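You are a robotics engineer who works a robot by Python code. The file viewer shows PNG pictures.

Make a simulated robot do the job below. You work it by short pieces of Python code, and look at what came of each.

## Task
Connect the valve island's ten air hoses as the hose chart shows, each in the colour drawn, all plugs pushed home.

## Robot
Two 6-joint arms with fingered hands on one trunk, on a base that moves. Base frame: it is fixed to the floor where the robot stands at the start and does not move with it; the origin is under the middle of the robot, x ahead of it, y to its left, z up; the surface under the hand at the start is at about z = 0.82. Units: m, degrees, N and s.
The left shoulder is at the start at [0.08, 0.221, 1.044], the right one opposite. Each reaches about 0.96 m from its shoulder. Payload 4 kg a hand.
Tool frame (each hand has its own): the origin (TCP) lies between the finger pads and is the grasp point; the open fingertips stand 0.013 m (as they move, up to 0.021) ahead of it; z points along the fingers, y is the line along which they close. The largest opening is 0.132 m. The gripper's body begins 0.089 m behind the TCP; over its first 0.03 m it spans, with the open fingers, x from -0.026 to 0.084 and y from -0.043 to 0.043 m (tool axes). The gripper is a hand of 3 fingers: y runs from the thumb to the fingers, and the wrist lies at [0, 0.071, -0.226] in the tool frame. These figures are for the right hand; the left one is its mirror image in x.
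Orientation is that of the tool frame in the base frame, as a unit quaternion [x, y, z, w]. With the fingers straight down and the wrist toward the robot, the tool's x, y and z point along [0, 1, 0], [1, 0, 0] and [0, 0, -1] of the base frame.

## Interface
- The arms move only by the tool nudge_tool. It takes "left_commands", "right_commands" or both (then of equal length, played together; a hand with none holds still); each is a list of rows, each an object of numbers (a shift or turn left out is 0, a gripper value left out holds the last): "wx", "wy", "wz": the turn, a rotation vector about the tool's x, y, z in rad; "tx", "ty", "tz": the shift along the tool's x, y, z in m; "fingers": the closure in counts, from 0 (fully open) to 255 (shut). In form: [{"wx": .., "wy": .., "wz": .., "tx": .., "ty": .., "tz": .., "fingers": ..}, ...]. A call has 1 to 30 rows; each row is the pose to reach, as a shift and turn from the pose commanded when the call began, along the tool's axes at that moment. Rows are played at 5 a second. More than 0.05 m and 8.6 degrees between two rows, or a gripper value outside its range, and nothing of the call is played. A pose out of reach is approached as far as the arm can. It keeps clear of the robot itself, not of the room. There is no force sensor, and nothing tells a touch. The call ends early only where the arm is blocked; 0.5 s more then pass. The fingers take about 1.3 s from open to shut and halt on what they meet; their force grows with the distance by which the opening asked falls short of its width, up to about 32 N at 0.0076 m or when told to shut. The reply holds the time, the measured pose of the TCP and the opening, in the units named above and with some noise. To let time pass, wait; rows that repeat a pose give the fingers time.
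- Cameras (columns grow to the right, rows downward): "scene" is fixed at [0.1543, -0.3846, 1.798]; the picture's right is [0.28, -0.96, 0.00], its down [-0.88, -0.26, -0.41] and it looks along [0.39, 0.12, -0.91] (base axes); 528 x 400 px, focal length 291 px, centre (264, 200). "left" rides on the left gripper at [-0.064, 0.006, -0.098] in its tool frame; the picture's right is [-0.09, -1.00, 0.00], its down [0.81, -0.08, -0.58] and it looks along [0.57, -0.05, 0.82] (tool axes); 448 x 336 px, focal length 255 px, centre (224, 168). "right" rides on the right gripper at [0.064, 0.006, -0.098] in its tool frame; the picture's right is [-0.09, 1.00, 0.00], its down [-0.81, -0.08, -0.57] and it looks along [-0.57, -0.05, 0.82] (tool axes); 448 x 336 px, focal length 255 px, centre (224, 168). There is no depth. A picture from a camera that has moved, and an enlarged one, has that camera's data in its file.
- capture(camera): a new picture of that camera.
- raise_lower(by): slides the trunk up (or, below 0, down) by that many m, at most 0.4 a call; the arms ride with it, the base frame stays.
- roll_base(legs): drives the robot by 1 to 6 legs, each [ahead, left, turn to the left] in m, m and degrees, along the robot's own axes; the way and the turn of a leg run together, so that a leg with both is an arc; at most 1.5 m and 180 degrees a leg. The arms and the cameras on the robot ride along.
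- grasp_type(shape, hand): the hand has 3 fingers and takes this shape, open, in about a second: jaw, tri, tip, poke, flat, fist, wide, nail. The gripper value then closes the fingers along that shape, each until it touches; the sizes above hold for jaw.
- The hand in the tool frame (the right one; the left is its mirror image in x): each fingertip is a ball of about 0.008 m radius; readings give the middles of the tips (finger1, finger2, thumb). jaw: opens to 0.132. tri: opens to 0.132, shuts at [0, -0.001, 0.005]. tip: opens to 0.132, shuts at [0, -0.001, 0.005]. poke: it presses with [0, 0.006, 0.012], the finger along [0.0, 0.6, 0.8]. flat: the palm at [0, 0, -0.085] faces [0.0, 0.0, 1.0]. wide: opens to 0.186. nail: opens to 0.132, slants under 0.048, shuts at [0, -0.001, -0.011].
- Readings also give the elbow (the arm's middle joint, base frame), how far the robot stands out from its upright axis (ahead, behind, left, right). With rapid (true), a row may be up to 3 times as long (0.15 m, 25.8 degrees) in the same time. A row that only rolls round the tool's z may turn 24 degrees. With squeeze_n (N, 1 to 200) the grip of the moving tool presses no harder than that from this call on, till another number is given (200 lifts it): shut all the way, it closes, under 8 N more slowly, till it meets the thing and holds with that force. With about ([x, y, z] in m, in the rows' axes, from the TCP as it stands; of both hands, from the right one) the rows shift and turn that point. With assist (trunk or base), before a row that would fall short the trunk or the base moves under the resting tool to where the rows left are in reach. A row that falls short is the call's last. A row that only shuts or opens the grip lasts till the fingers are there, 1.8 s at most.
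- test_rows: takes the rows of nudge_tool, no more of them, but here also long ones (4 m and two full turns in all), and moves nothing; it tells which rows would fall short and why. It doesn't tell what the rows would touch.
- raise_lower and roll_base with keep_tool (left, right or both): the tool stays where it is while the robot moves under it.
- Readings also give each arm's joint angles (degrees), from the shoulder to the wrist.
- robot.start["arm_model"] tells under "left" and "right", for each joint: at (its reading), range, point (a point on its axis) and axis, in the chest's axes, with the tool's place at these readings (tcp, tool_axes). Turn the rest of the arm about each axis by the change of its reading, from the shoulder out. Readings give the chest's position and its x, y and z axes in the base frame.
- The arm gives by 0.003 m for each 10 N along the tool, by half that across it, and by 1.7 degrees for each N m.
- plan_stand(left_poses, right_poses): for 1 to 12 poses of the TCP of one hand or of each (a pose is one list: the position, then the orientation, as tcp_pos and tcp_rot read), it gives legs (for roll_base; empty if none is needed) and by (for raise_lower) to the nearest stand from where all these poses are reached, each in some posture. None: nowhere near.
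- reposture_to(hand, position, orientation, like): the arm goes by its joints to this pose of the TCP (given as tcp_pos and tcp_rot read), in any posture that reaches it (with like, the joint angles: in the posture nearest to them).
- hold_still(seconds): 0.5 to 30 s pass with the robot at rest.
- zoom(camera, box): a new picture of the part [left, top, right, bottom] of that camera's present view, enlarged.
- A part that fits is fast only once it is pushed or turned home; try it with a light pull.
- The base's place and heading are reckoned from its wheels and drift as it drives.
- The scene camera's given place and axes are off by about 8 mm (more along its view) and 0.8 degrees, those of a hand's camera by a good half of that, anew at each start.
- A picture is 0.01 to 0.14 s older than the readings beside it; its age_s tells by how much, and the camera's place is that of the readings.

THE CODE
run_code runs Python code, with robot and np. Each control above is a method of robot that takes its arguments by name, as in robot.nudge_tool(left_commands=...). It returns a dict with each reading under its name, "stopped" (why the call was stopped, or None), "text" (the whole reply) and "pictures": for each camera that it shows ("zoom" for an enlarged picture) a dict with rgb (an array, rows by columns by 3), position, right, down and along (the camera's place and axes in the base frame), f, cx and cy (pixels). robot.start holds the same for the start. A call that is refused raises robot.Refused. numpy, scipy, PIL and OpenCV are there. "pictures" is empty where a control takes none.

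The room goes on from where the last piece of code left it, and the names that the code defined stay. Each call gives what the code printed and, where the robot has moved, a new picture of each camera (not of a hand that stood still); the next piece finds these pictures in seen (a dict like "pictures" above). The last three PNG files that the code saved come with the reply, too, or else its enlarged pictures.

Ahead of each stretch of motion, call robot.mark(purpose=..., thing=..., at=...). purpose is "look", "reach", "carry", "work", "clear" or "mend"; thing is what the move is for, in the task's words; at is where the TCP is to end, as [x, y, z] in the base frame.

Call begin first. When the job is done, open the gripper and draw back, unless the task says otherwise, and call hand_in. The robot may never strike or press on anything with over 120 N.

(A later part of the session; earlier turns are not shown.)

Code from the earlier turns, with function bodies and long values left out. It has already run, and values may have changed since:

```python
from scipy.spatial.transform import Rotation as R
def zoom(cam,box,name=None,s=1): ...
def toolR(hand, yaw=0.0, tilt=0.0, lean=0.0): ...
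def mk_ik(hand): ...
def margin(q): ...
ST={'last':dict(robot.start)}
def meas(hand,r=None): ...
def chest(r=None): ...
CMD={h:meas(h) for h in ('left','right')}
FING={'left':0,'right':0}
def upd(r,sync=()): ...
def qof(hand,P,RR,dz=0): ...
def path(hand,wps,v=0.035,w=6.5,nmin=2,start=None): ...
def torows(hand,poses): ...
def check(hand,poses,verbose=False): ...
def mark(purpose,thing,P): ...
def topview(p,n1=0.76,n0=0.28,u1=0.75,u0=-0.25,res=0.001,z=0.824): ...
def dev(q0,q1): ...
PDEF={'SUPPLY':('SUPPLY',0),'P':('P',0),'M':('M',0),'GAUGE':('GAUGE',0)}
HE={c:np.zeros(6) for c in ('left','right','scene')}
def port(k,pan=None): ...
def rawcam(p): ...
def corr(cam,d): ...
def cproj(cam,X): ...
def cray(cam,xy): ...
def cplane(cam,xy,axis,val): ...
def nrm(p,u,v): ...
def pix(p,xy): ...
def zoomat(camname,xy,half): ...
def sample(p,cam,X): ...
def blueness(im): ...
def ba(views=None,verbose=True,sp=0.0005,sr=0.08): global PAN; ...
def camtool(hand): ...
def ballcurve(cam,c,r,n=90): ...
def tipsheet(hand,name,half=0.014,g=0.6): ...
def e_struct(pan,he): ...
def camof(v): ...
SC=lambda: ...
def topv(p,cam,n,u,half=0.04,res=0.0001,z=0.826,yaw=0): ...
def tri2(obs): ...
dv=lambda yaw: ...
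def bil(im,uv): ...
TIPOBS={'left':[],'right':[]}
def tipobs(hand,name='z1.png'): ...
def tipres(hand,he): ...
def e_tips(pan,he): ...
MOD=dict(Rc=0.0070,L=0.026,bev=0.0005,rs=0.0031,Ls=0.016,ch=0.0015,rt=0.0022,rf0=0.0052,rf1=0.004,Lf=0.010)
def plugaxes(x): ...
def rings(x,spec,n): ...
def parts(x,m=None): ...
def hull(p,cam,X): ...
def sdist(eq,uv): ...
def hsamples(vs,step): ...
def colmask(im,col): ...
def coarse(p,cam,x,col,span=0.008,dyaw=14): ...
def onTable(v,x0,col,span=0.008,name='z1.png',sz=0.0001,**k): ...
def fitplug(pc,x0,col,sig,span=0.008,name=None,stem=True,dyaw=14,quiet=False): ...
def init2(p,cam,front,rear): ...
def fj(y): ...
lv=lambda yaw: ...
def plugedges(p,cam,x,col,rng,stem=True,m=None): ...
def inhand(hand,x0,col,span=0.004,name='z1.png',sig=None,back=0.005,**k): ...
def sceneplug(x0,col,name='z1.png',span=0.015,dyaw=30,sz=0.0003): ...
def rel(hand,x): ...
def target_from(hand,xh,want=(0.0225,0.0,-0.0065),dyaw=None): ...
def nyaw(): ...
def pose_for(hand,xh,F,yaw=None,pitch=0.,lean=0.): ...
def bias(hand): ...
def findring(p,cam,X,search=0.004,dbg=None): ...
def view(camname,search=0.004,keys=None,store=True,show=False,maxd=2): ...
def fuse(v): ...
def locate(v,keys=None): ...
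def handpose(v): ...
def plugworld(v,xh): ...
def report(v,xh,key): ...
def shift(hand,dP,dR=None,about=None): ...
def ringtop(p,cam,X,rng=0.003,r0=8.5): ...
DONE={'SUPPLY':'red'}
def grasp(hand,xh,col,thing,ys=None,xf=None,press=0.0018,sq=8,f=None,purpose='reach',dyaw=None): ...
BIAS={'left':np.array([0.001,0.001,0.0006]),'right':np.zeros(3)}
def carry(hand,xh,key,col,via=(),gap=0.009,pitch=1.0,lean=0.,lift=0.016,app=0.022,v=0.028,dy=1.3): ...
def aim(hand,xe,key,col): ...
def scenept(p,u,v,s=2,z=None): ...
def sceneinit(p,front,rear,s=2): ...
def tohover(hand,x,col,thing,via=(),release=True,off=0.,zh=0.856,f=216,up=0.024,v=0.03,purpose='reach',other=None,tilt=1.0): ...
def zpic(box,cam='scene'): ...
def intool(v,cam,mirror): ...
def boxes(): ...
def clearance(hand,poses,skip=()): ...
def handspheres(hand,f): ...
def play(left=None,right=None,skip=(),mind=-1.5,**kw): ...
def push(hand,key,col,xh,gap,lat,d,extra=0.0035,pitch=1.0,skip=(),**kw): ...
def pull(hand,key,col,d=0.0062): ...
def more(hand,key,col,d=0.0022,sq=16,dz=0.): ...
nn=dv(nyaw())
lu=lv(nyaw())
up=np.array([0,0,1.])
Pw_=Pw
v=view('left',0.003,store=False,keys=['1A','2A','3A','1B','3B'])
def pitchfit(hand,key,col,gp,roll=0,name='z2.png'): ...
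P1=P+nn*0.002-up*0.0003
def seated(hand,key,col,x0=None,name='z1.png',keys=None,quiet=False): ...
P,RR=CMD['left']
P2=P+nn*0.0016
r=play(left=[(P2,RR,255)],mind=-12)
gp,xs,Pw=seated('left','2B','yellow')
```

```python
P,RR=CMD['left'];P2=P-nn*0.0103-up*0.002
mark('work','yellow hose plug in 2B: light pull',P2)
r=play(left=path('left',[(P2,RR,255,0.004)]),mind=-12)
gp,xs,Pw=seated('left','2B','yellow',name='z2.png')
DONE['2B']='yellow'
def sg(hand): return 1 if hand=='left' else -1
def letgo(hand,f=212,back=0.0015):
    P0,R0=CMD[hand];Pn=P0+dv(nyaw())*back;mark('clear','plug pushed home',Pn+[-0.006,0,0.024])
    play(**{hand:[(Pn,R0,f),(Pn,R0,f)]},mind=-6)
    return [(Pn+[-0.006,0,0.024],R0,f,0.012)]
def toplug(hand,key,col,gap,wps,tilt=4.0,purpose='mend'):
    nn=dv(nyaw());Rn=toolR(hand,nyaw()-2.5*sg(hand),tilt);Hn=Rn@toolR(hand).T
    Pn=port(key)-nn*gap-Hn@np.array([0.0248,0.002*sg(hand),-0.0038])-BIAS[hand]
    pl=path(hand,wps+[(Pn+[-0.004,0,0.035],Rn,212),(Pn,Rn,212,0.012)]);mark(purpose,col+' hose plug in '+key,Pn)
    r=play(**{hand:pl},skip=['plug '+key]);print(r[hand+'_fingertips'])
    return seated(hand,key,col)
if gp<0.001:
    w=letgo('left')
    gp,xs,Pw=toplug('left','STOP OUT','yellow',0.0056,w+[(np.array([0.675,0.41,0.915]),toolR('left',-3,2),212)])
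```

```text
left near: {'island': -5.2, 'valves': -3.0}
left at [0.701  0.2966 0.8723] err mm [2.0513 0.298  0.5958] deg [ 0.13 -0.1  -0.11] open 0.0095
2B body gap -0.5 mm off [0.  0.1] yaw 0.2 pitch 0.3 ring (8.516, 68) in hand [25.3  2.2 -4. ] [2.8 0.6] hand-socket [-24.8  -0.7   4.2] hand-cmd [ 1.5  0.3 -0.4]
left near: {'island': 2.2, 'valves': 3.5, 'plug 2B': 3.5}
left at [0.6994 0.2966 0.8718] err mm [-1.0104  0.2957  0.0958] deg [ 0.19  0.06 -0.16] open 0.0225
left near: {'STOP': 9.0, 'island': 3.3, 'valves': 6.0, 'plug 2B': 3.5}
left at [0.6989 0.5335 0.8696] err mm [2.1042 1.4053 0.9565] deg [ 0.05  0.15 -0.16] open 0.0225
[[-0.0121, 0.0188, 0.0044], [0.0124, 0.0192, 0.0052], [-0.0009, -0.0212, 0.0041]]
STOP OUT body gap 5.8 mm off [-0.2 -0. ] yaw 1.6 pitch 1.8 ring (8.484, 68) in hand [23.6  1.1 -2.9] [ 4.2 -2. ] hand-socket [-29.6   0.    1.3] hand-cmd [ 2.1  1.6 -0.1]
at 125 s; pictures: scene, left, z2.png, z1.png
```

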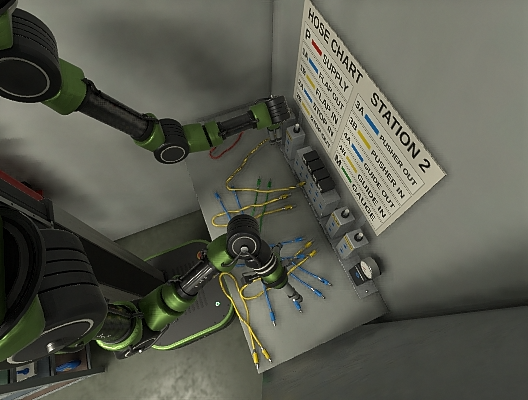

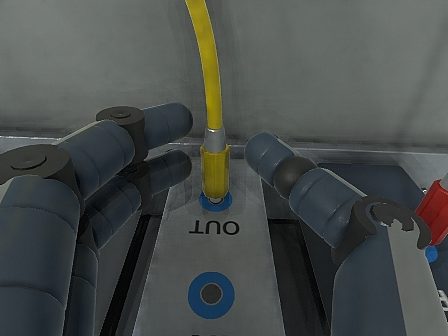

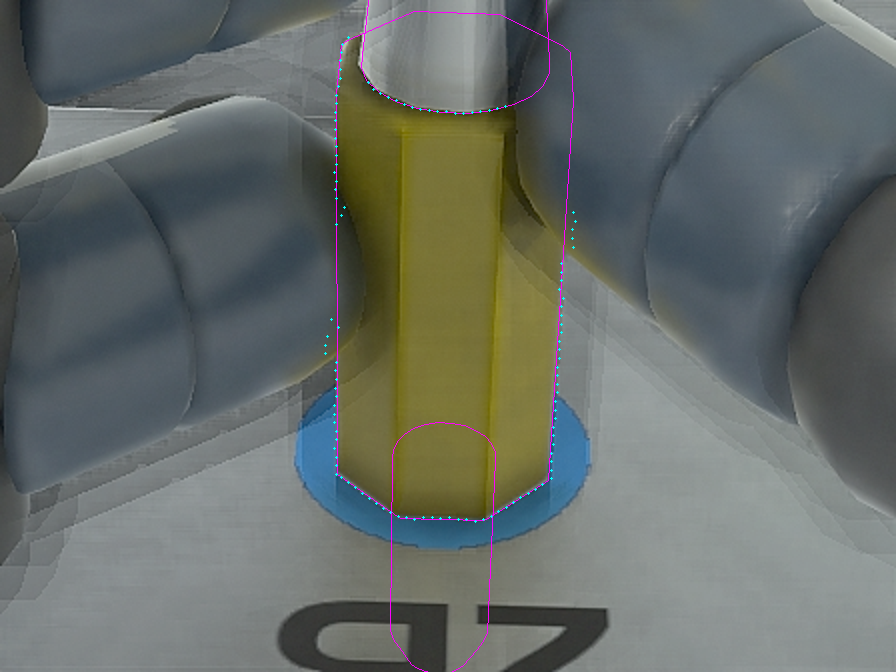

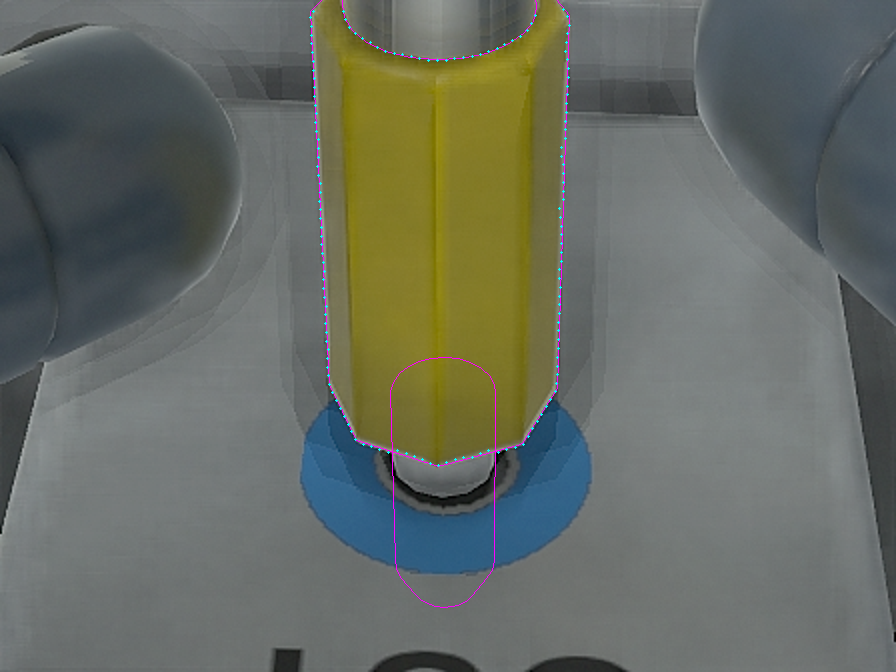

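```python
def home(hand,key,col,gp,xs,regrip=True,sq=28,lag=0.0086,zc=0.0014,xf=0.0248):
    nn=dv(nyaw());lu=lv(nyaw());up=np.array([0,0,1.]);P,RR=CMD[hand];x=ST['seat'];Hh=RR@toolR(hand).T;rows=[]
    if regrip:
        th=xs[:3]-plugaxes(xs)[:,0]*xf      # point of the plug's axis that should come between the pads
        P=P+Hh@(th-np.array([0,0.0008*sg(hand),-0.0040]));rows=[(P,RR,FING[hand]),(P,RR,255),(P,RR,255)]
    arm=gp+0.004+xf
    sqr=lu*np.radians(x[3]-nyaw())*arm+up*np.radians(x[4]-0.4)*arm
    P1=P+sqr+nn*0.001;P2=P+sqr+nn*(gp+0.0005+lag)+up*zc;Pm=P+sqr+nn*0.0075+up*zc
    rows+=[(P1,RR,255)]+path(hand,[(Pm,RR,255,0.0028),(P2,RR,255,0.0022)],start=(P1,RR))
    rows=[(a,b,c if i==0 and regrip else 255) for i,(a,b,c) in enumerate(rows)]
    print('at home:',clearance(hand,[(port(key)+(Pw_(hand,P+sqr)-port(key))*[0,1,1]-nn*(xf-0.0012),R.from_rotvec(np.radians(-0.0)*lu).as_matrix()@RR,255)],['plug '+key]))
    mark('work',col+' hose plug into '+key,P2-nn*lag)
    r=play(**{hand:rows},mind=-14,squeeze_n=sq,skip=['plug '+key]);print(r[hand+'_fingertips'])
    return seated(hand,key,col)
Pw_=lambda hand,P:P+BIAS[hand]
def pull(hand,key,col,Pw,t=0.0022,zc=0.0014):
    P,RR=CMD[hand];nn=dv(nyaw());lag=(P+BIAS[hand]-Pw)@nn;P2=P-nn*(lag+t+0.001)-np.array([0,0,zc])
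    mark('work',col+' hose plug in '+key+': light pull',P2)
    play(**{hand:path(hand,[(P2,RR,255,0.004)])},mind=-14,skip=['plug '+key])
    return seated(hand,key,col,name='z2.png')
gp,xs,Pw=home('left','STOP OUT','yellow',gp,xs)
```

```text
at home: {'STOP': 3.9, 'GUIDE': 9.8}
left near: {'STOP': -1.6, 'GUIDE': 4.7}
left at [0.7033 0.5321 0.8699] err mm [-7.0744  0.6696 -2.8796] deg [-0.13  0.83  0.09] open 0.0076
[[-0.0122, 0.0107, 0.0049], [0.0116, 0.0116, 0.005], [-0.0004, -0.0111, 0.003]]
STOP OUT body gap -0.6 mm off [-0.2  0. ] yaw 1.4 pitch 1.2 ring (8.491, 68) in hand [25.   1.6 -5.1] [ 3.9 -2. ] hand-socket [-24.6  -0.4   3.8] hand-cmd [-6.6  1.8 -1.8]
at 129 s; pictures: scene, left, z1.png
```

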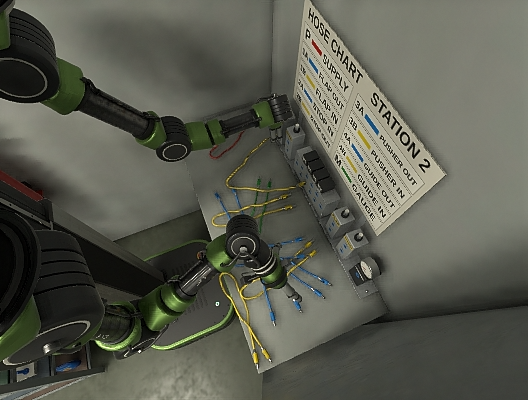

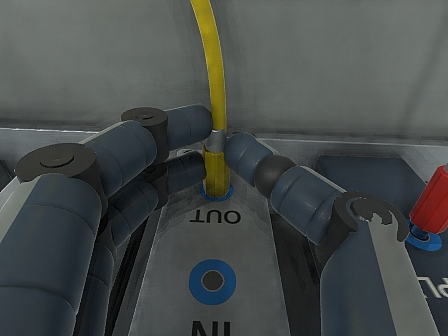

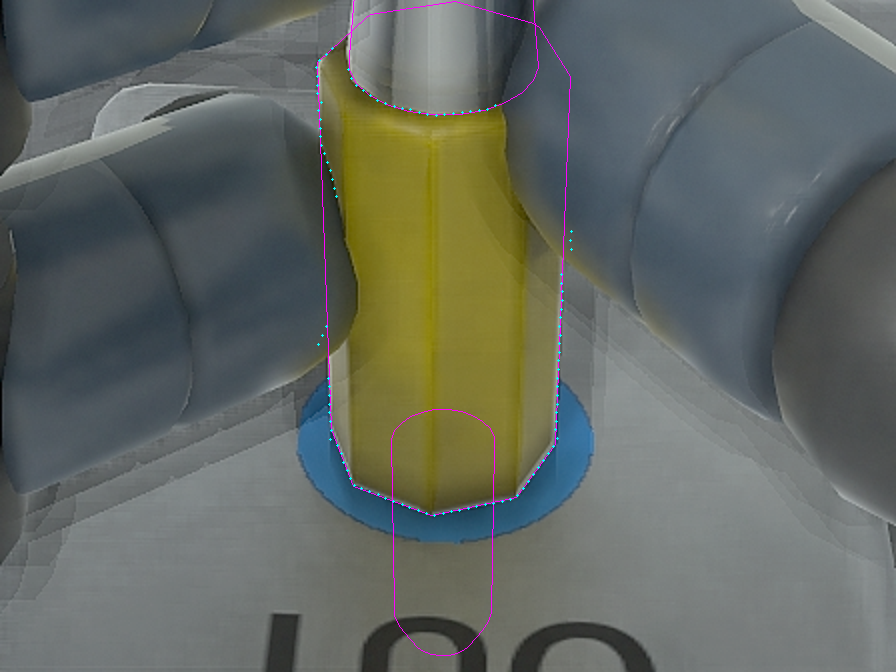

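```python
gp,xs,Pw=pull('left','STOP OUT','yellow',Pw)
if gp<0.0003:
    w=letgo('left')
    gp,xs,Pw=toplug('left','SUPPLY','red',0.0056,w+[(np.array([0.686,0.56,0.93]),toolR('left',-3,3),212)],tilt=2.5)
```

```text
left near: {'STOP': -0.3, 'GUIDE': 5.6}
left at [0.7027 0.5331 0.8712] err mm [ 3.0934  1.5314 -0.1796] deg [-0.01  0.   -0.06] open 0.0075
STOP OUT body gap -0.6 mm off [-0.2  0. ] yaw 1.6 pitch 0.7 ring (8.47, 68) in hand [26.   1.8 -5.9] [ 4.1 -3.2] hand-socket [-25.7  -0.5   4.1] hand-cmd [ 3.1  1.6 -0. ]
left near: {'STOP': 7.9, 'GUIDE': 11.0, 'plug STOP OUT': 2.5}
left at [0.7033 0.5312 0.8718] err mm [ 2.2224 -0.3737  0.4204] deg [-0.06  0.11 -0.01] open 0.0253
left near: {'SUPPLY': 12.3, 'STOP': 8.3, 'GUIDE': 11.4, 'plug STOP OUT': 2.5}
left at [0.6983 0.621  0.8936] err mm [ 0.3374 -0.6778  0.2662] deg [-0.01  0.3  -0.16] open 0.0245
[[-0.0121, 0.0197, 0.0052], [0.0127, 0.0207, 0.0045], [-0.0001, -0.0218, 0.0048]]
SUPPLY body gap 7.2 mm off [-0.1  0. ] yaw 1.1 pitch 4.1 ring (8.549, 68) in hand [23.7  2.  -3.9] [3.7 1.8] hand-socket [-31.1  -0.7   3. ] hand-cmd [0.5 0.8 0.9]
at 134 s; pictures: scene, left, z2.png, z1.png
```

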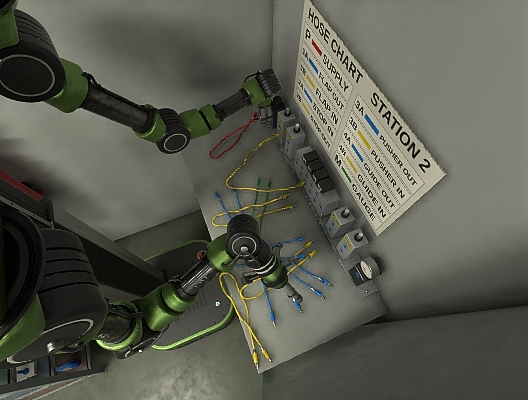

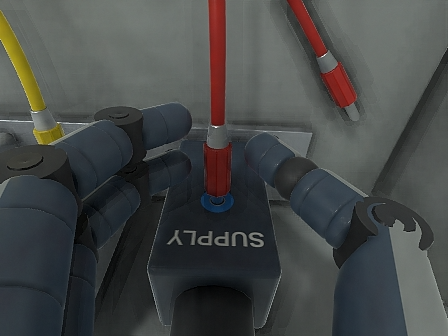

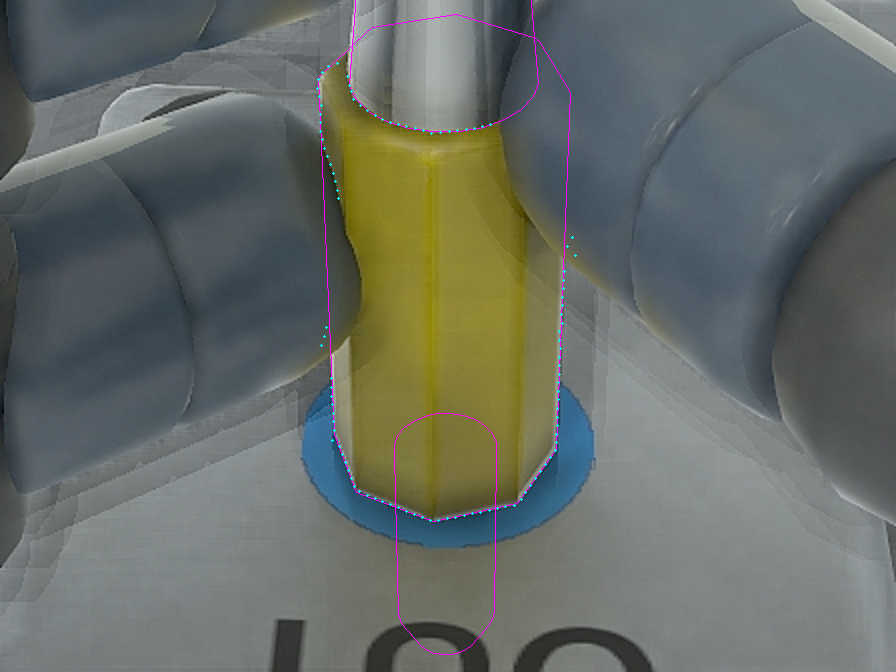

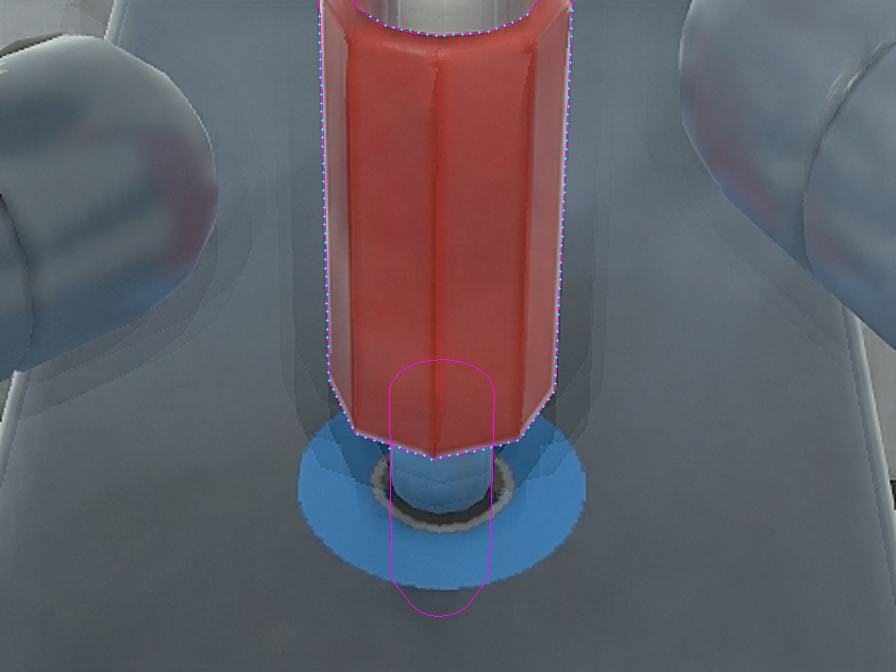

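```python
gp,xs,Pw=home('left','SUPPLY','red',gp,xs)
if gp<0.0003: gp,xs,Pw=pull('left','SUPPLY','red',Pw)
z=zoom('scene',(170,120,320,260),'z3.png',2)
```

```text
at home: {'SUPPLY': 4.0}
left near: {'SUPPLY': -3.2, 'STOP': 12.1}
left at [0.7066 0.6233 0.8952] err mm [-6.6659  1.4529 -1.1434] deg [-0.14  0.87  0.09] open 0.0095
[[-0.0119, 0.0098, 0.0044], [0.012, 0.0104, 0.0049], [-0.0005, -0.0106, 0.0034]]
SUPPLY body gap -0.4 mm off [0.1 0. ] yaw 0.5 pitch 1.2 ring (8.556, 68) in hand [23.6  1.3 -4.3] [ 2.9 -0.5] hand-socket [-23.3   0.1   3.7] hand-cmd [-7.   1.4 -1.5]
left near: {'SUPPLY': -1.9, 'STOP': 12.6}
left at [0.7045 0.6224 0.8947] err mm [ 2.349   0.3663 -0.2434] deg [ 0.03  0.19 -0.01] open 0.0095
SUPPLY body gap -0.5 mm off [0. 0.] yaw 0.8 pitch 0.9 ring (8.606, 67) in hand [24.5  1.7 -4.9] [ 3.4 -1.5] hand-socket [-24.3  -0.3   3.9] hand-cmd [3.2 0.9 0.2]
at 138 s; pictures: scene, left, z1.png, z2.png, z3.png
```

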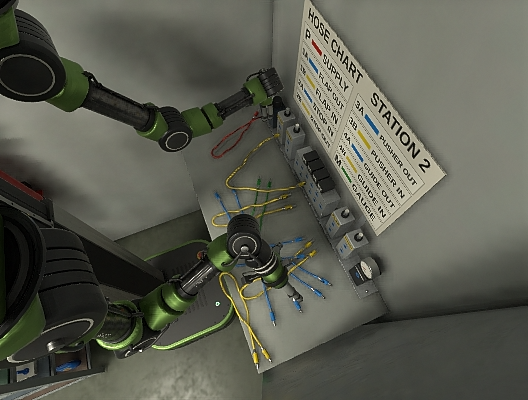

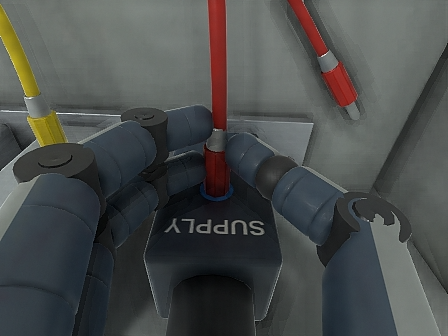

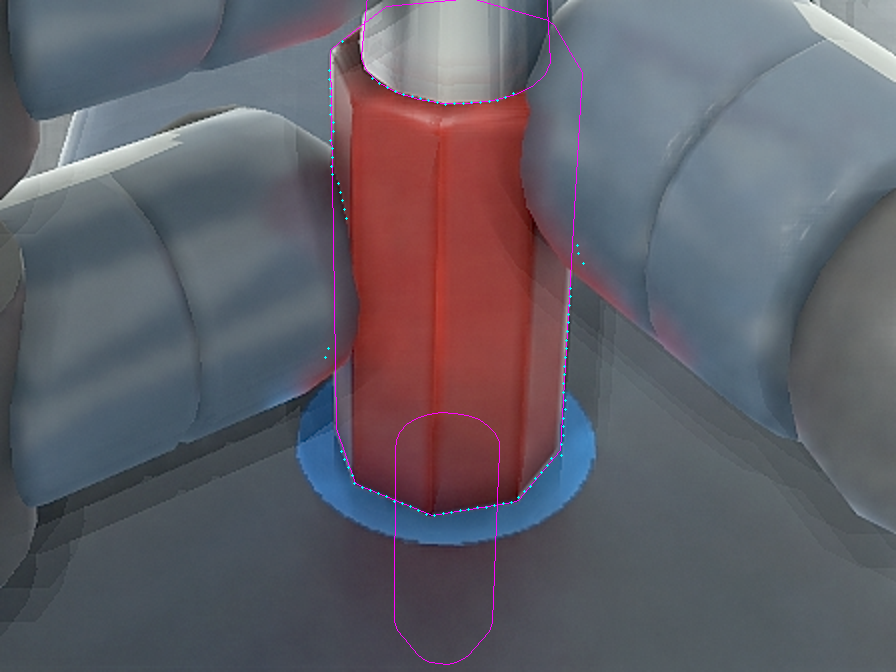

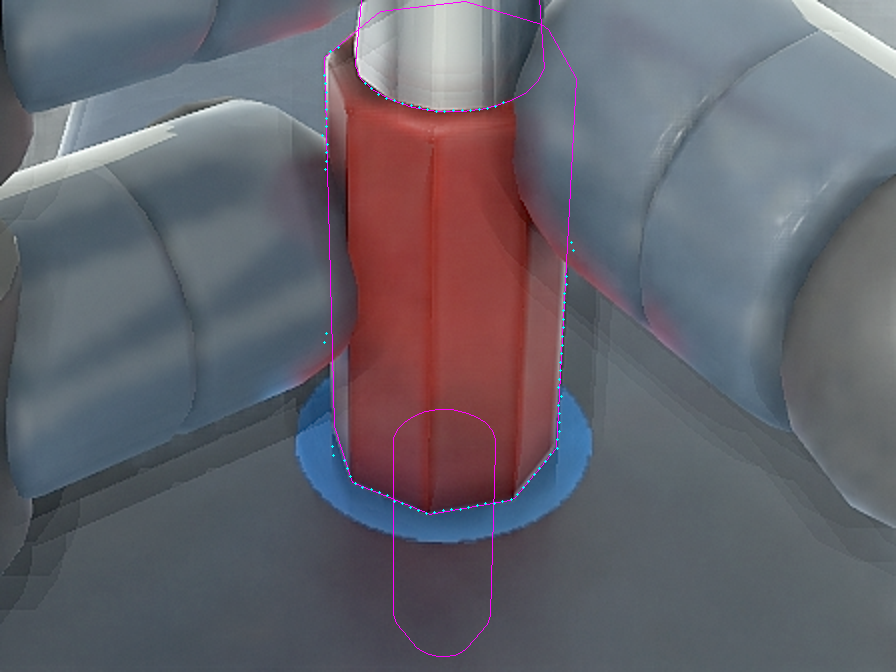

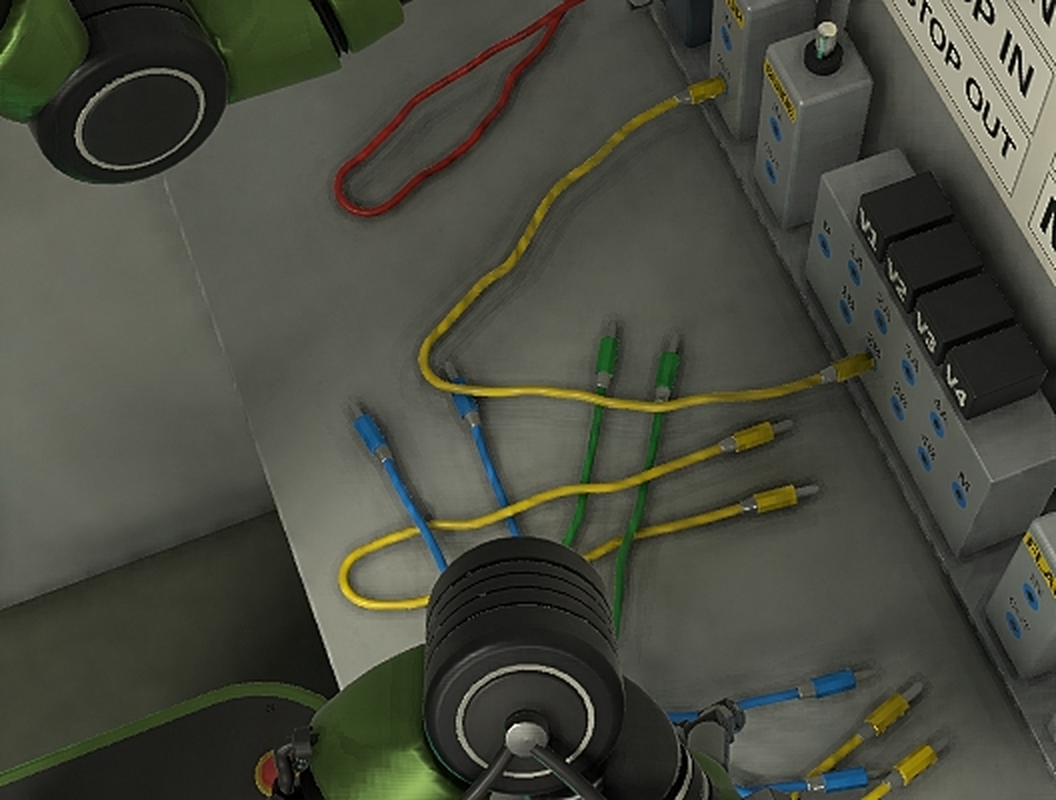

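```python
XF=0.024
y2b=sceneplug(sceneinit(z,(797,494),(757,502)),'yellow',None,0.006,10)
w=letgo('left')
park=(np.array([0.62,0.59,0.95]),toolR('left',0,6),212)
pL=path('left',w+[park])
g=y2b[:3]-XF*dv(y2b[3]);hov=np.r_[g[:2],0.862];Rh=toolR('right',y2b[3],1.5)
pR=path('right',[(np.array([0.585,0.17,0.93]),toolR('right',-4,8),170),(hov,Rh,212,0.02)])
print(check('right',pR),len(pR),len(pL))
mark('reach','yellow hose plug',hov)
r=play(left=pL,right=pR);print(r['right_fingertips'])
v=view('right',0.005,show=True);fuse(v);tipobs('right','z2.png');ba(sp=0.0006);print([(x*1e3).round(1) for x in tipres('right',HE)])
xh=inhand('right',rel('right',y2b),'yellow',span=0.008,sig=[.02,.02,.003,20,.5,600],back=0.008);print(rel('right',y2b))
```

```text
plug [0.6502 0.2455 0.8287] yaw -7.2 pitch -0.0 roll 0 n [55, 27, 7] med res 0.59 score 0.91
left near: {'SUPPLY': 6.7, 'plug SUPPLY': 3.3}
left at [0.7045 0.6217 0.8948] err mm [ 0.923  -0.3172 -0.1434] deg [-0.07  0.15 -0.01] open 0.0253
-2.8685637409660814 13 7
left near: {'SUPPLY': 6.9, 'plug SUPPLY': 3.3}
[0.5149 0.0218 0.995 ] wrist [0.4348 0.0934 1.2057] [ -13.  -11.    0.  131.  -45. -105.  -87.] 12
[0.5277 0.0495 0.985 ] wrist [0.4556 0.1215 1.1983] [ -17.   -7.    0.  126.  -46. -108.  -85.] 36
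[0.5428 0.0821 0.9725] wrist [0.4808 0.1545 1.1888] [ -21.   -2.    0.  119.  -47. -112.  -82.] 66
[0.5568 0.1119 0.9601] wrist [0.505  0.1845 1.179 ] [ -24.    2.    0.  113.  -46. -115.  -79.] 96
[0.5694 0.1383 0.9478] wrist [0.5279 0.2111 1.1689] [ -26.    6.    0.  106.  -45. -117.  -76.] 126
[0.5805 0.161  0.9356] wrist [0.5493 0.2338 1.1584] [ -28.   10.    0.   99.  -44. -118.  -74.] 156
[0.59   0.1799 0.9235] wrist [0.5664 0.2525 1.1472] [ -29.   13.    0.   93.  -42. -118.  -71.] 174
[0.5989 0.1974 0.9115] wrist [0.5804 0.2698 1.1358] [ -30.   16.    0.   87.  -40. -117.  -68.] 181
[0.6071 0.2133 0.8995] wrist [0.5937 0.2855 1.1243] [ -31.   19.    0.   81.  -39. -117.  -65.] 189
[0.6144 0.2273 0.8877] wrist [0.6061 0.2991 1.1128] [ -31.   22.    0.   74.  -37. -115.  -62.] 196
[0.6206 0.2388 0.876 ] wrist [0.6175 0.3102 1.1013] [ -32.   25.    0.   68.  -35. -114.  -60.] 203
[0.6247 0.2458 0.8666] wrist [0.6257 0.3169 1.0921] [ -32.   27.    0.   63.  -34. -113.  -58.] 209
[0.6264 0.2485 0.862 ] wrist [0.6295 0.3194 1.0875] [ -32.   28.    0.   61.  -34. -112.  -57.] 212
Traceback (most recent call last):
  File "code73", line 11, in <module>
    r=play(left=pL,right=pR);print(r['right_fingertips'])
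  File "code56", line 12, in play
    return _play(left=left,right=right,**kw)
  File "code10", line 54, in play
    if m<0.5 and not force: check(h,d[h],True);raise Exception('out of reach '+h)
                                               ^^^^^^^^^^^^^^^^^^^^^^^^^^^^^^^^^^
Exception: out of reach right
at 139 s; pictures: scene, left, 449_zoom.png
```

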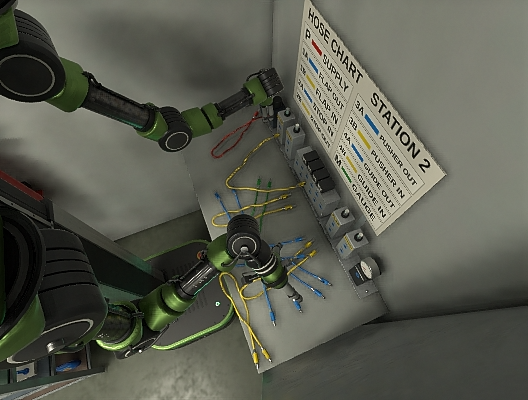

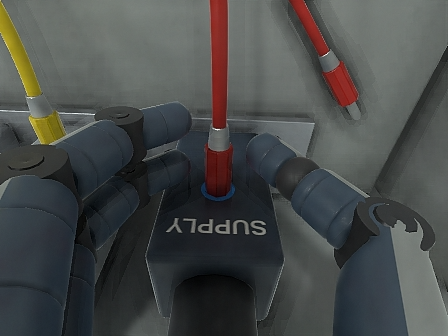

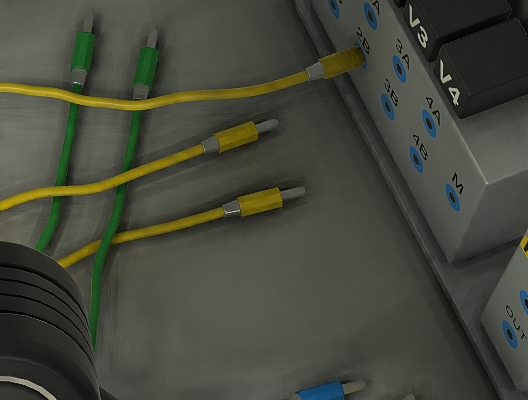

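```python
pR=path('right',[(np.array([0.595,0.16,0.925]),toolR('right',0,16),170),(hov,Rh,212,0.02)])
print(check('right',pR),len(pR),len(pL))
mark('reach','yellow hose plug',hov)
r=play(left=pL,right=pR);print(r['right_fingertips'])
v=view('right',0.005,show=True);fuse(v);tipobs('right','z2.png');ba(sp=0.0006);print([(x*1e3).round(1) for x in tipres('right',HE)])
xh=inhand('right',rel('right',y2b),'yellow',span=0.008,sig=[.02,.02,.003,20,.5,600],back=0.008);print(rel('right',y2b))
```

```text
2.56255358325555 13 7
left near: {'SUPPLY': 6.9, 'plug SUPPLY': 3.3}
left at [0.6234 0.5912 0.9499] err mm [ 3.4063  1.2373 -0.1   ] deg [ 0.11  0.21 -0.23] open 0.0236
right at [0.6286 0.2506 0.8638] err mm [2.1594 2.0322 1.8   ] deg [-0.13  0.13 -0.18] open 0.023
[[0.0124, 0.0187, 0.0049], [-0.0111, 0.0189, 0.0051], [0.0002, -0.0199, 0.0039]]
right {'M': [0.23, 1.84, 8.498, 89], '3B': [-0.34, 2.0, 8.466, 120], '4B': [-0.06, 2.01, 8.478, 120]}
rms 0.37 views 12
PAN [ 0.7251 -0.0126  0.8913  0.024  -0.0007  0.    ] sd [0.71 2.04 1.   0.05 1.01 1.72]
{'SUPPLY': 0.623, 'STOP': 0.5329, 'GUIDE': 0.4529, 'P': 0.3729, '1': 0.3349, '2': 0.2969, '3': 0.2589, '4': 0.2209, 'M': 0.1829, 'FLAP': 0.1028, 'PUSHER': 0.0228, 'GAUGE': -0.0669}
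left [3.84 2.56 6.45] [-0.   -0.35  0.26] sd [0.3  0.38 1.07] [0.13 0.1  0.1 ]
right [-0.71 -1.01 -1.05] [-0.55  0.16  0.11] sd [0.43 0.61 1.15] [0.25 0.16 0.1 ]
scene [-8.71 -3.01 -1.69] [1.31 0.14 0.53] sd [5.43 4.25 2.28] [0.22 0.3  0.17]
view rms [0.2, 0.2, 0.3, 0.1, 0.0, 0.1, 0.0, 0.3, 0.1, 0.1, 0.3, 0.1]
view shift mm [0.7, 0.4, 0.0, 0.6, 0.2, 0.9, 0.2, 0.8, 0.2, 0.9, 0.5, 0.6]
[array([-0.1, -0.2, -0.3, -0.4, -0.5, -0.6, -0.7, -0.8, -0.9,  1. ,  0.9,  0.9,  0.9, -0.1, -0. ,  0.2,  0.1,  0.2,  0.6,  0.5,  0.4, -0.2, -0.3, -0.9, -1. ,
       -0.9, -1. , -1.1]), array([-0.3, -0.4, -0.5, -0.6, -0.7, -0.8, -0.8, -0.6, -0.7, -0.7,  0. ,  1.1,  0.6,  1. ,  0.3,  0.3,  1. ,  0.9,  0.8,  0.8,  0.8, -0.2, -1. ,  3.4, -0.9,
       -0.7, -0.9, -0.8]), array([ 0.1,  0.2,  0.2,  0.2,  0. ,  0.1,  0.2,  0. , -0.2, -0.3, -0.2, -0.2, -0.2, -0.1,  0. , -0. ,  0.1,  0.2,  0.1,  0.1,  0.1,  0.2,  0.2,  0.2,  0.2,
        0. , -0. , -0. ])]
plug [ 0.0222 -0.0022 -0.035 ] yaw -0.3 pitch -1.4 roll -21 n [131, 46, 25] med res 0.16 score 0.97
[ 0.0213 -0.0021 -0.0356  0.1788 -1.3931  0.3265]
at 143 s; pictures: scene, right, left, z2.png, z1.png
```

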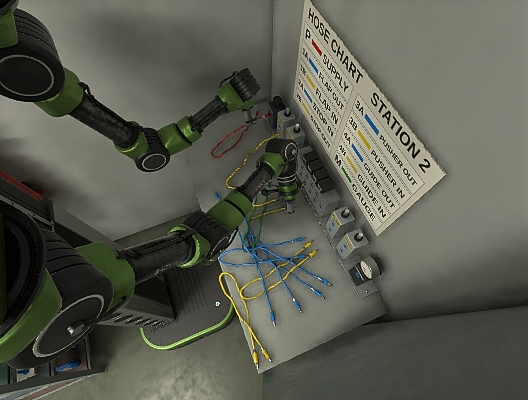

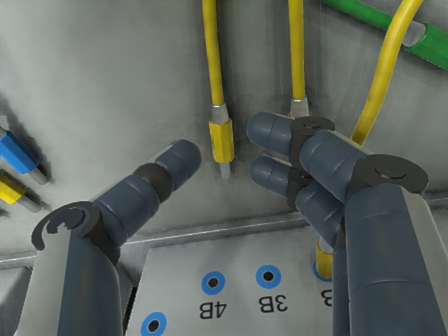

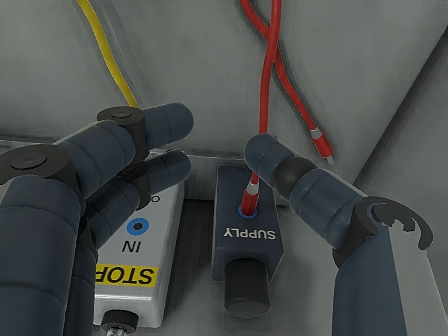

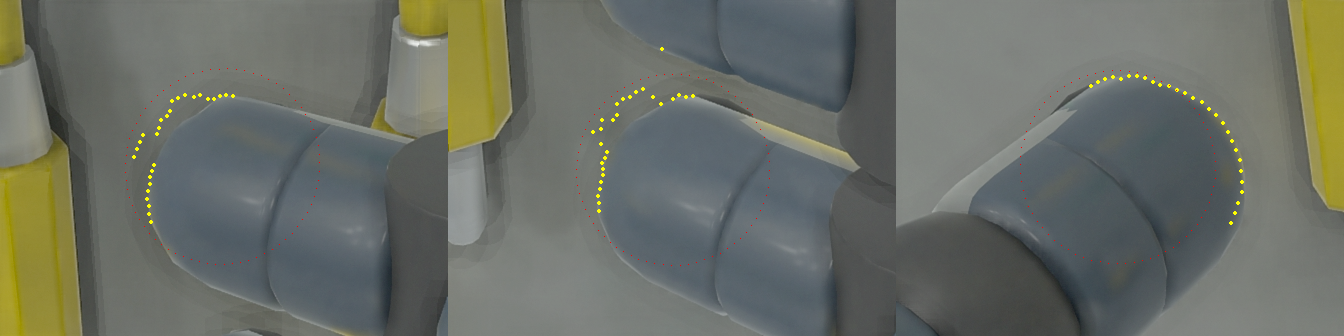

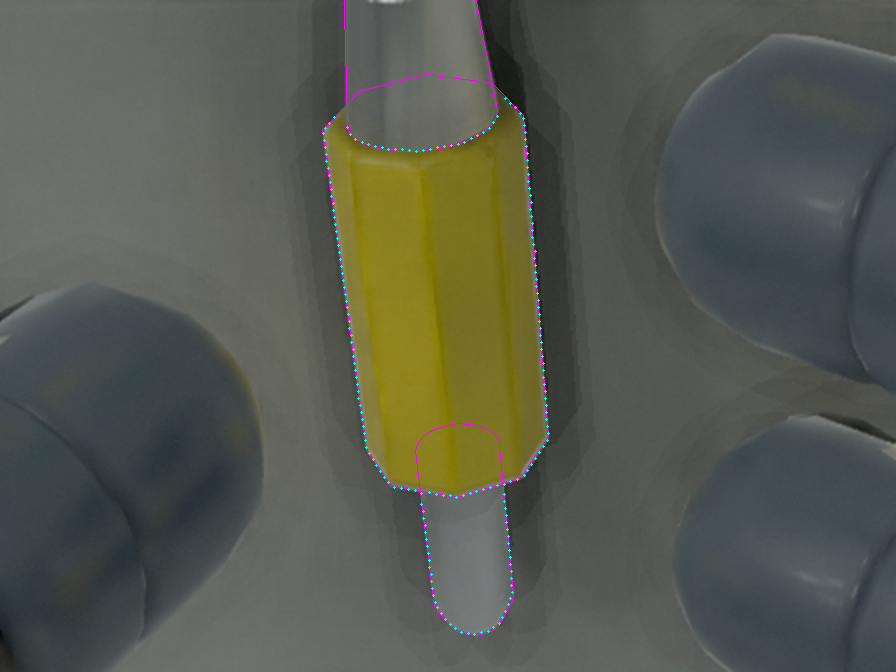

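```python
for i in range(2):
    TIPOBS['right'].clear();tipobs('right','z2.png');ba(sp=0.0006,verbose=(i==1))
print([(x*1e3).round(1) for x in tipres('right',HE)])
xh=inhand('right',xh,'yellow',span=0.004,sig=[.02,.02,.003,20,.5,600],back=0.008,name=None)
print(handpose(v)[0]-CMD['right'][0], handpose(v)[0][2]+xh[2])
```

```text
rms 0.33 views 12
PAN [ 0.725  -0.0131  0.8911  0.024  -0.0007  0.    ] sd [0.7  2.03 0.99 0.05 1.01 1.72]
{'SUPPLY': 0.6229, 'STOP': 0.5328, 'GUIDE': 0.4528, 'P': 0.3728, '1': 0.3348, '2': 0.2968, '3': 0.2588, '4': 0.2208, 'M': 0.1828, 'FLAP': 0.1026, 'PUSHER': 0.0227, 'GAUGE': -0.0671}
left [3.84 2.49 6.65] [-0.   -0.37  0.29] sd [0.29 0.38 1.06] [0.13 0.1  0.1 ]
right [-1.28 -1.92 -0.87] [-0.64  0.22  0.1 ] sd [0.43 0.6  1.13] [0.25 0.16 0.11]
scene [-8.93 -2.76 -1.56] [1.31 0.14 0.55] sd [5.43 4.25 2.27] [0.22 0.3  0.17]
view rms [0.2, 0.2, 0.3, 0.1, 0.0, 0.1, 0.0, 0.3, 0.1, 0.1, 0.3, 0.1]
view shift mm [0.6, 0.4, 0.0, 0.6, 0.3, 0.9, 0.1, 0.8, 0.2, 1.0, 0.5, 0.6]
[array([ 0.1,  0. ,  0. ,  0. ,  0.1,  0.1, -0. , -0. , -0.1, -0.1, -0.2, -0.2, -0.2, -0.2, -0.3, -0.2, -0.3, -0.3, -0.5, -0.5, -0.5, -0.3, -0.1, -0.2, -0.4,
       -0.6, -0.7, -0.8]), array([-0.1, -0.1, -0.1, -0.1,  0.2, -0.1, -0.2, -0.2, -0.3, -0. ,  0. , -0. , -0.1, -0.2, -0.1, -0.1, -0.1, -0.2, -0.2, -0.2, -0.1, -0.1,  0.1, -0.1, -0.1,
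       -0.3, -0.5, -0.6]), array([ 0.9,  0.9,  0.8,  0.8,  0.7,  0.5,  0.3,  0.3,  0.3,  0.3,  0.2,  0.1,  0.1,  0.2,  0.3,  0.2,  0.2, -0. , -0. , -0.1, -0.2, -0.2, -0.1, -0.1, -0. ,
       -0.1, -0.1, -0.2])]
plug [ 0.0217 -0.0026 -0.0354] yaw -0.2 pitch -1.3 roll -21 n [131, 46, 25] med res 0.16 score 0.92
[0.002  0.0022 0.0013] 0.8278301440900624
at 143 s; pictures: z2.png
```

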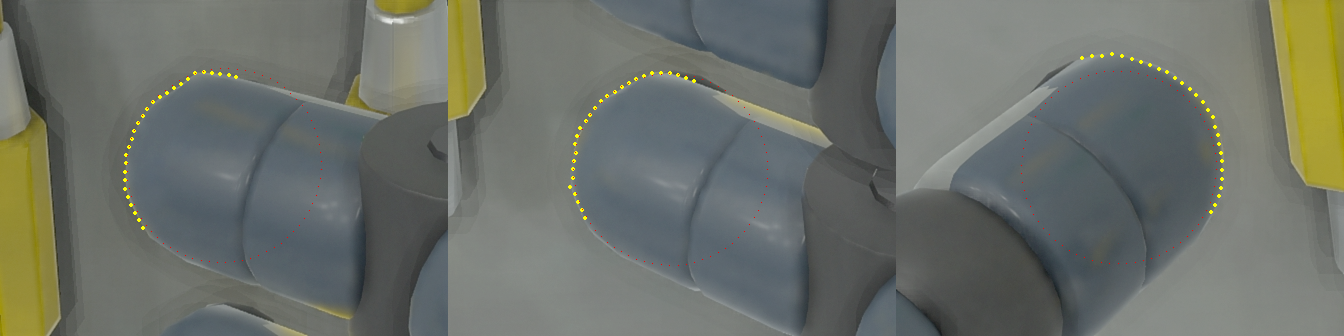

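```python
BIAS['right']=np.array([0.0015,0.0015,0.001])
xh=grasp('right',xh,'yellow','yellow hose plug')
assert abs(xh[2]+0.0068)<0.0015
xh,gap,lat,d=carry('right',xh,'4B','yellow',dy=0.7,pitch=0.5)
```

```text
right at [0.6265 0.2482 0.8343] err mm [1.9177 1.2294 2.8007] deg [-0.08  0.02  0.05] open 0.0088
[[0.0122, 0.0098, 0.0045], [-0.0124, 0.0128, 0.0061], [0.0, -0.0155, 0.0045]]
plug [ 0.0236 -0.002  -0.0072] yaw -2.9 pitch -1.2 roll -20 n [108, 40, 25] med res 0.33 score 0.79
right at [0.6774 0.2222 0.873 ] err mm [2.8145 1.8333 0.3882] deg [-0.07  0.15 -0.03] open 0.0078
[[0.0122, 0.0098, 0.0045], [-0.012, 0.0108, 0.0051], [-0.0001, -0.0125, 0.0042]]
plug [ 0.0237 -0.0023 -0.0066] yaw -3.8 pitch 0.7 roll -21 n [84, 41, 21] med res 0.43 score 0.73
right {'M': [-1.18, -0.19, 8.506, 120], 'FLAP OUT': [-0.55, -0.18, 8.493, 118], '1B': [-0.98, 0.05, 8.461, 82], '3A': [-1.26, -0.14, 8.521, 79], '4A': [-1.32, -0.16, 8.522, 119], '4B': [-1.18, -0.05, 8.5, 105]}
4B tip gap 7.9 mm, off u 0.64 z 1.12, yaw -0.4 pitch 2.3; body gap 23.6 | hand-cmd [2.5 2.7 1. ]
at 147 s; pictures: scene, right, z1.png
```

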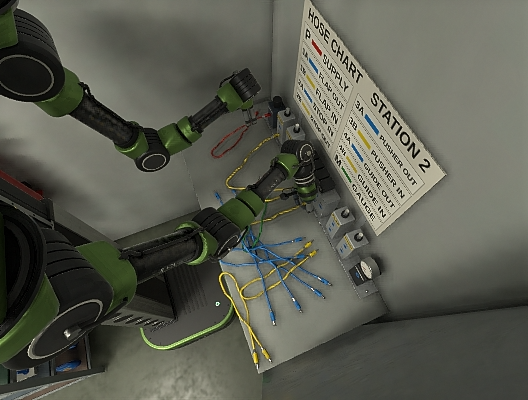

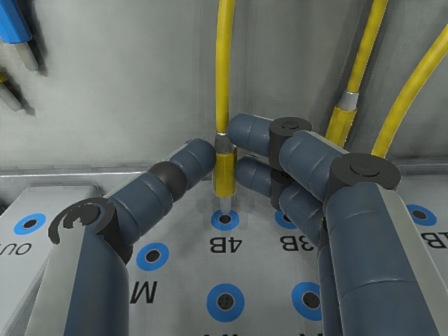

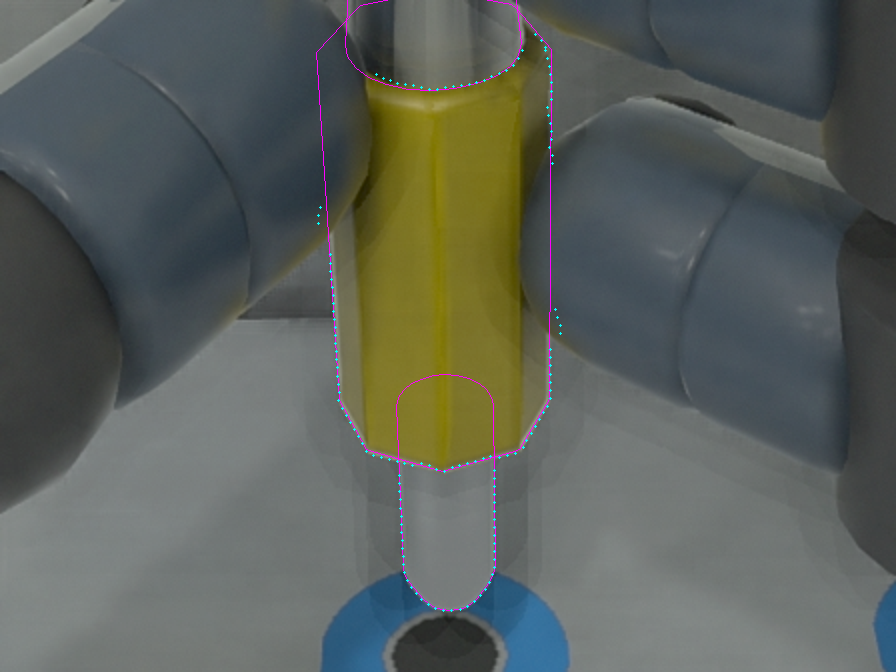

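```python
def enter(hand,key,col,xh,gap,lat,d,depth=0.0098,pitch=0.4,**kw):
    nn=dv(nyaw());P,RR=CMD[hand];Hh=RR@toolR(hand).T;tip=P+Hh@(xh[:3]+plugaxes(xh)[:,0]*MOD['Ls'])
    want=plugaxes([0,0,0,nyaw(),pitch,0])[:,0];dR=R.from_rotvec(np.cross(d,want)).as_matrix()
    P,RR=shift(hand,-lat,dR,tip);Pa=P+nn*max(gap-0.004,0.001);Pz=P+nn*(gap+depth)
    pl=path(hand,[(Pa,RR,255,0.004),(Pz,RR,255,0.004)]);mark('work',col+' hose plug into '+key,Pz)
    r=play(**{hand:pl},mind=-3,**kw);print(r[hand+'_fingertips'])
    return seated(hand,key,col)
BIAS['right']=np.array([0.002,0.002,0.001])
gp,xs,Pw=enter('right','4B','yellow',xh,gap,lat,d)
```

```text
right near: {'island': 11.0, 'valves': 8.5}
right at [0.6932 0.2214 0.8739] err mm [0.7154 2.1718 1.1295] deg [-0.11  0.09  0.06] open 0.0073
[[0.0125, 0.0094, 0.0048], [-0.012, 0.0108, 0.0051], [-0.0006, -0.0117, 0.0033]]
4B body gap 10.8 mm off [0.1 0. ] yaw 1.5 pitch 1.4 ring (8.507, 68) in hand [20.6 -1.8 -6.3] [-2.4  1.8] hand-socket [-31.4   0.8   6.5] hand-cmd [0.7 2.3 0.8]
at 149 s; pictures: scene, right, z1.png
```

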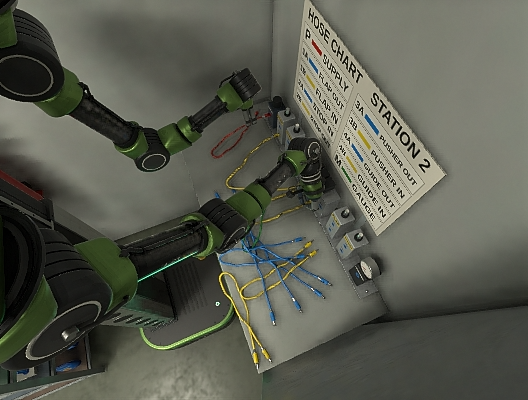

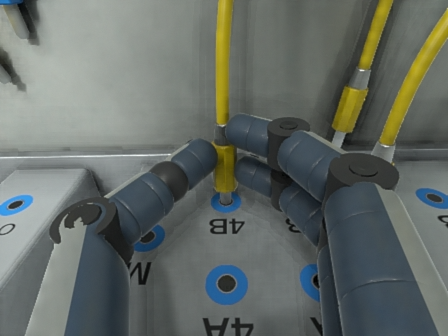

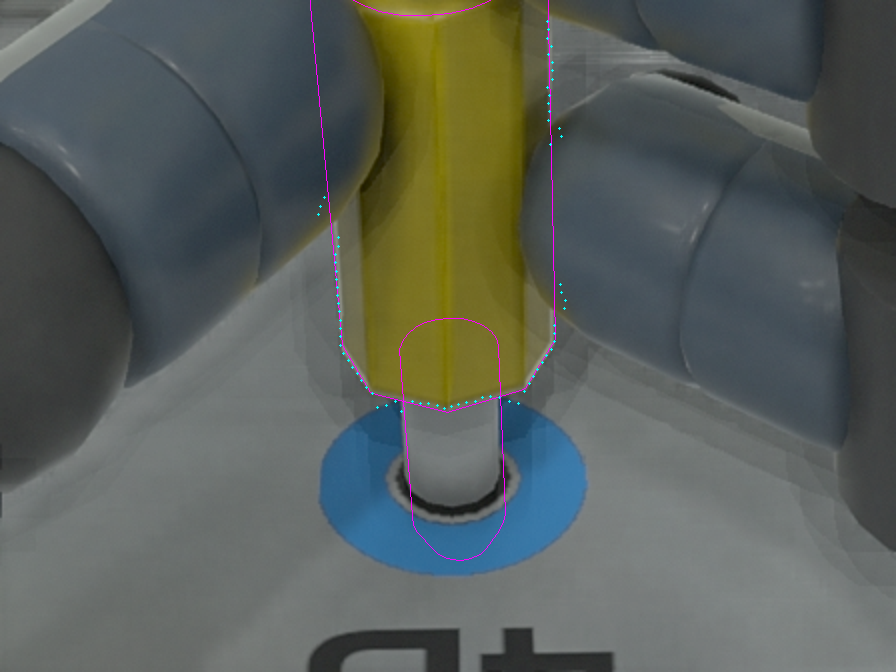

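```python
P,RR=CMD['right'];P1=P+lu*0.0006;P2=P1+nn*0.0075
mark('work','yellow hose plug into 4B',P2)
r=play(right=[(P1,RR,255)]+path('right',[(P2,RR,255,0.0025)],start=(P1,RR)),mind=-8,squeeze_n=22);print(r['right_fingertips'])
gp,xs,Pw=seated('right','4B','yellow')
```

```text
right near: {'island': 3.5, 'valves': 5.4}
right at [0.699  0.2219 0.8733] err mm [-1.0106  2.1357  0.5295] deg [-0.06  0.25  0.31] open 0.0063
[[0.0118, 0.008, 0.0054], [-0.0126, 0.0114, 0.006], [0.0004, -0.0109, 0.0031]]
4B body gap 11.3 mm off [0.2 0. ] yaw -0.3 pitch 1.2 ring (8.51, 68) in hand [15.3 -1.8 -7. ] [-4.3  1.6] hand-socket [-26.7   1.2   7.2] hand-cmd [-2.   2.3  1.5]
at 151 s; pictures: scene, right, z1.png
```

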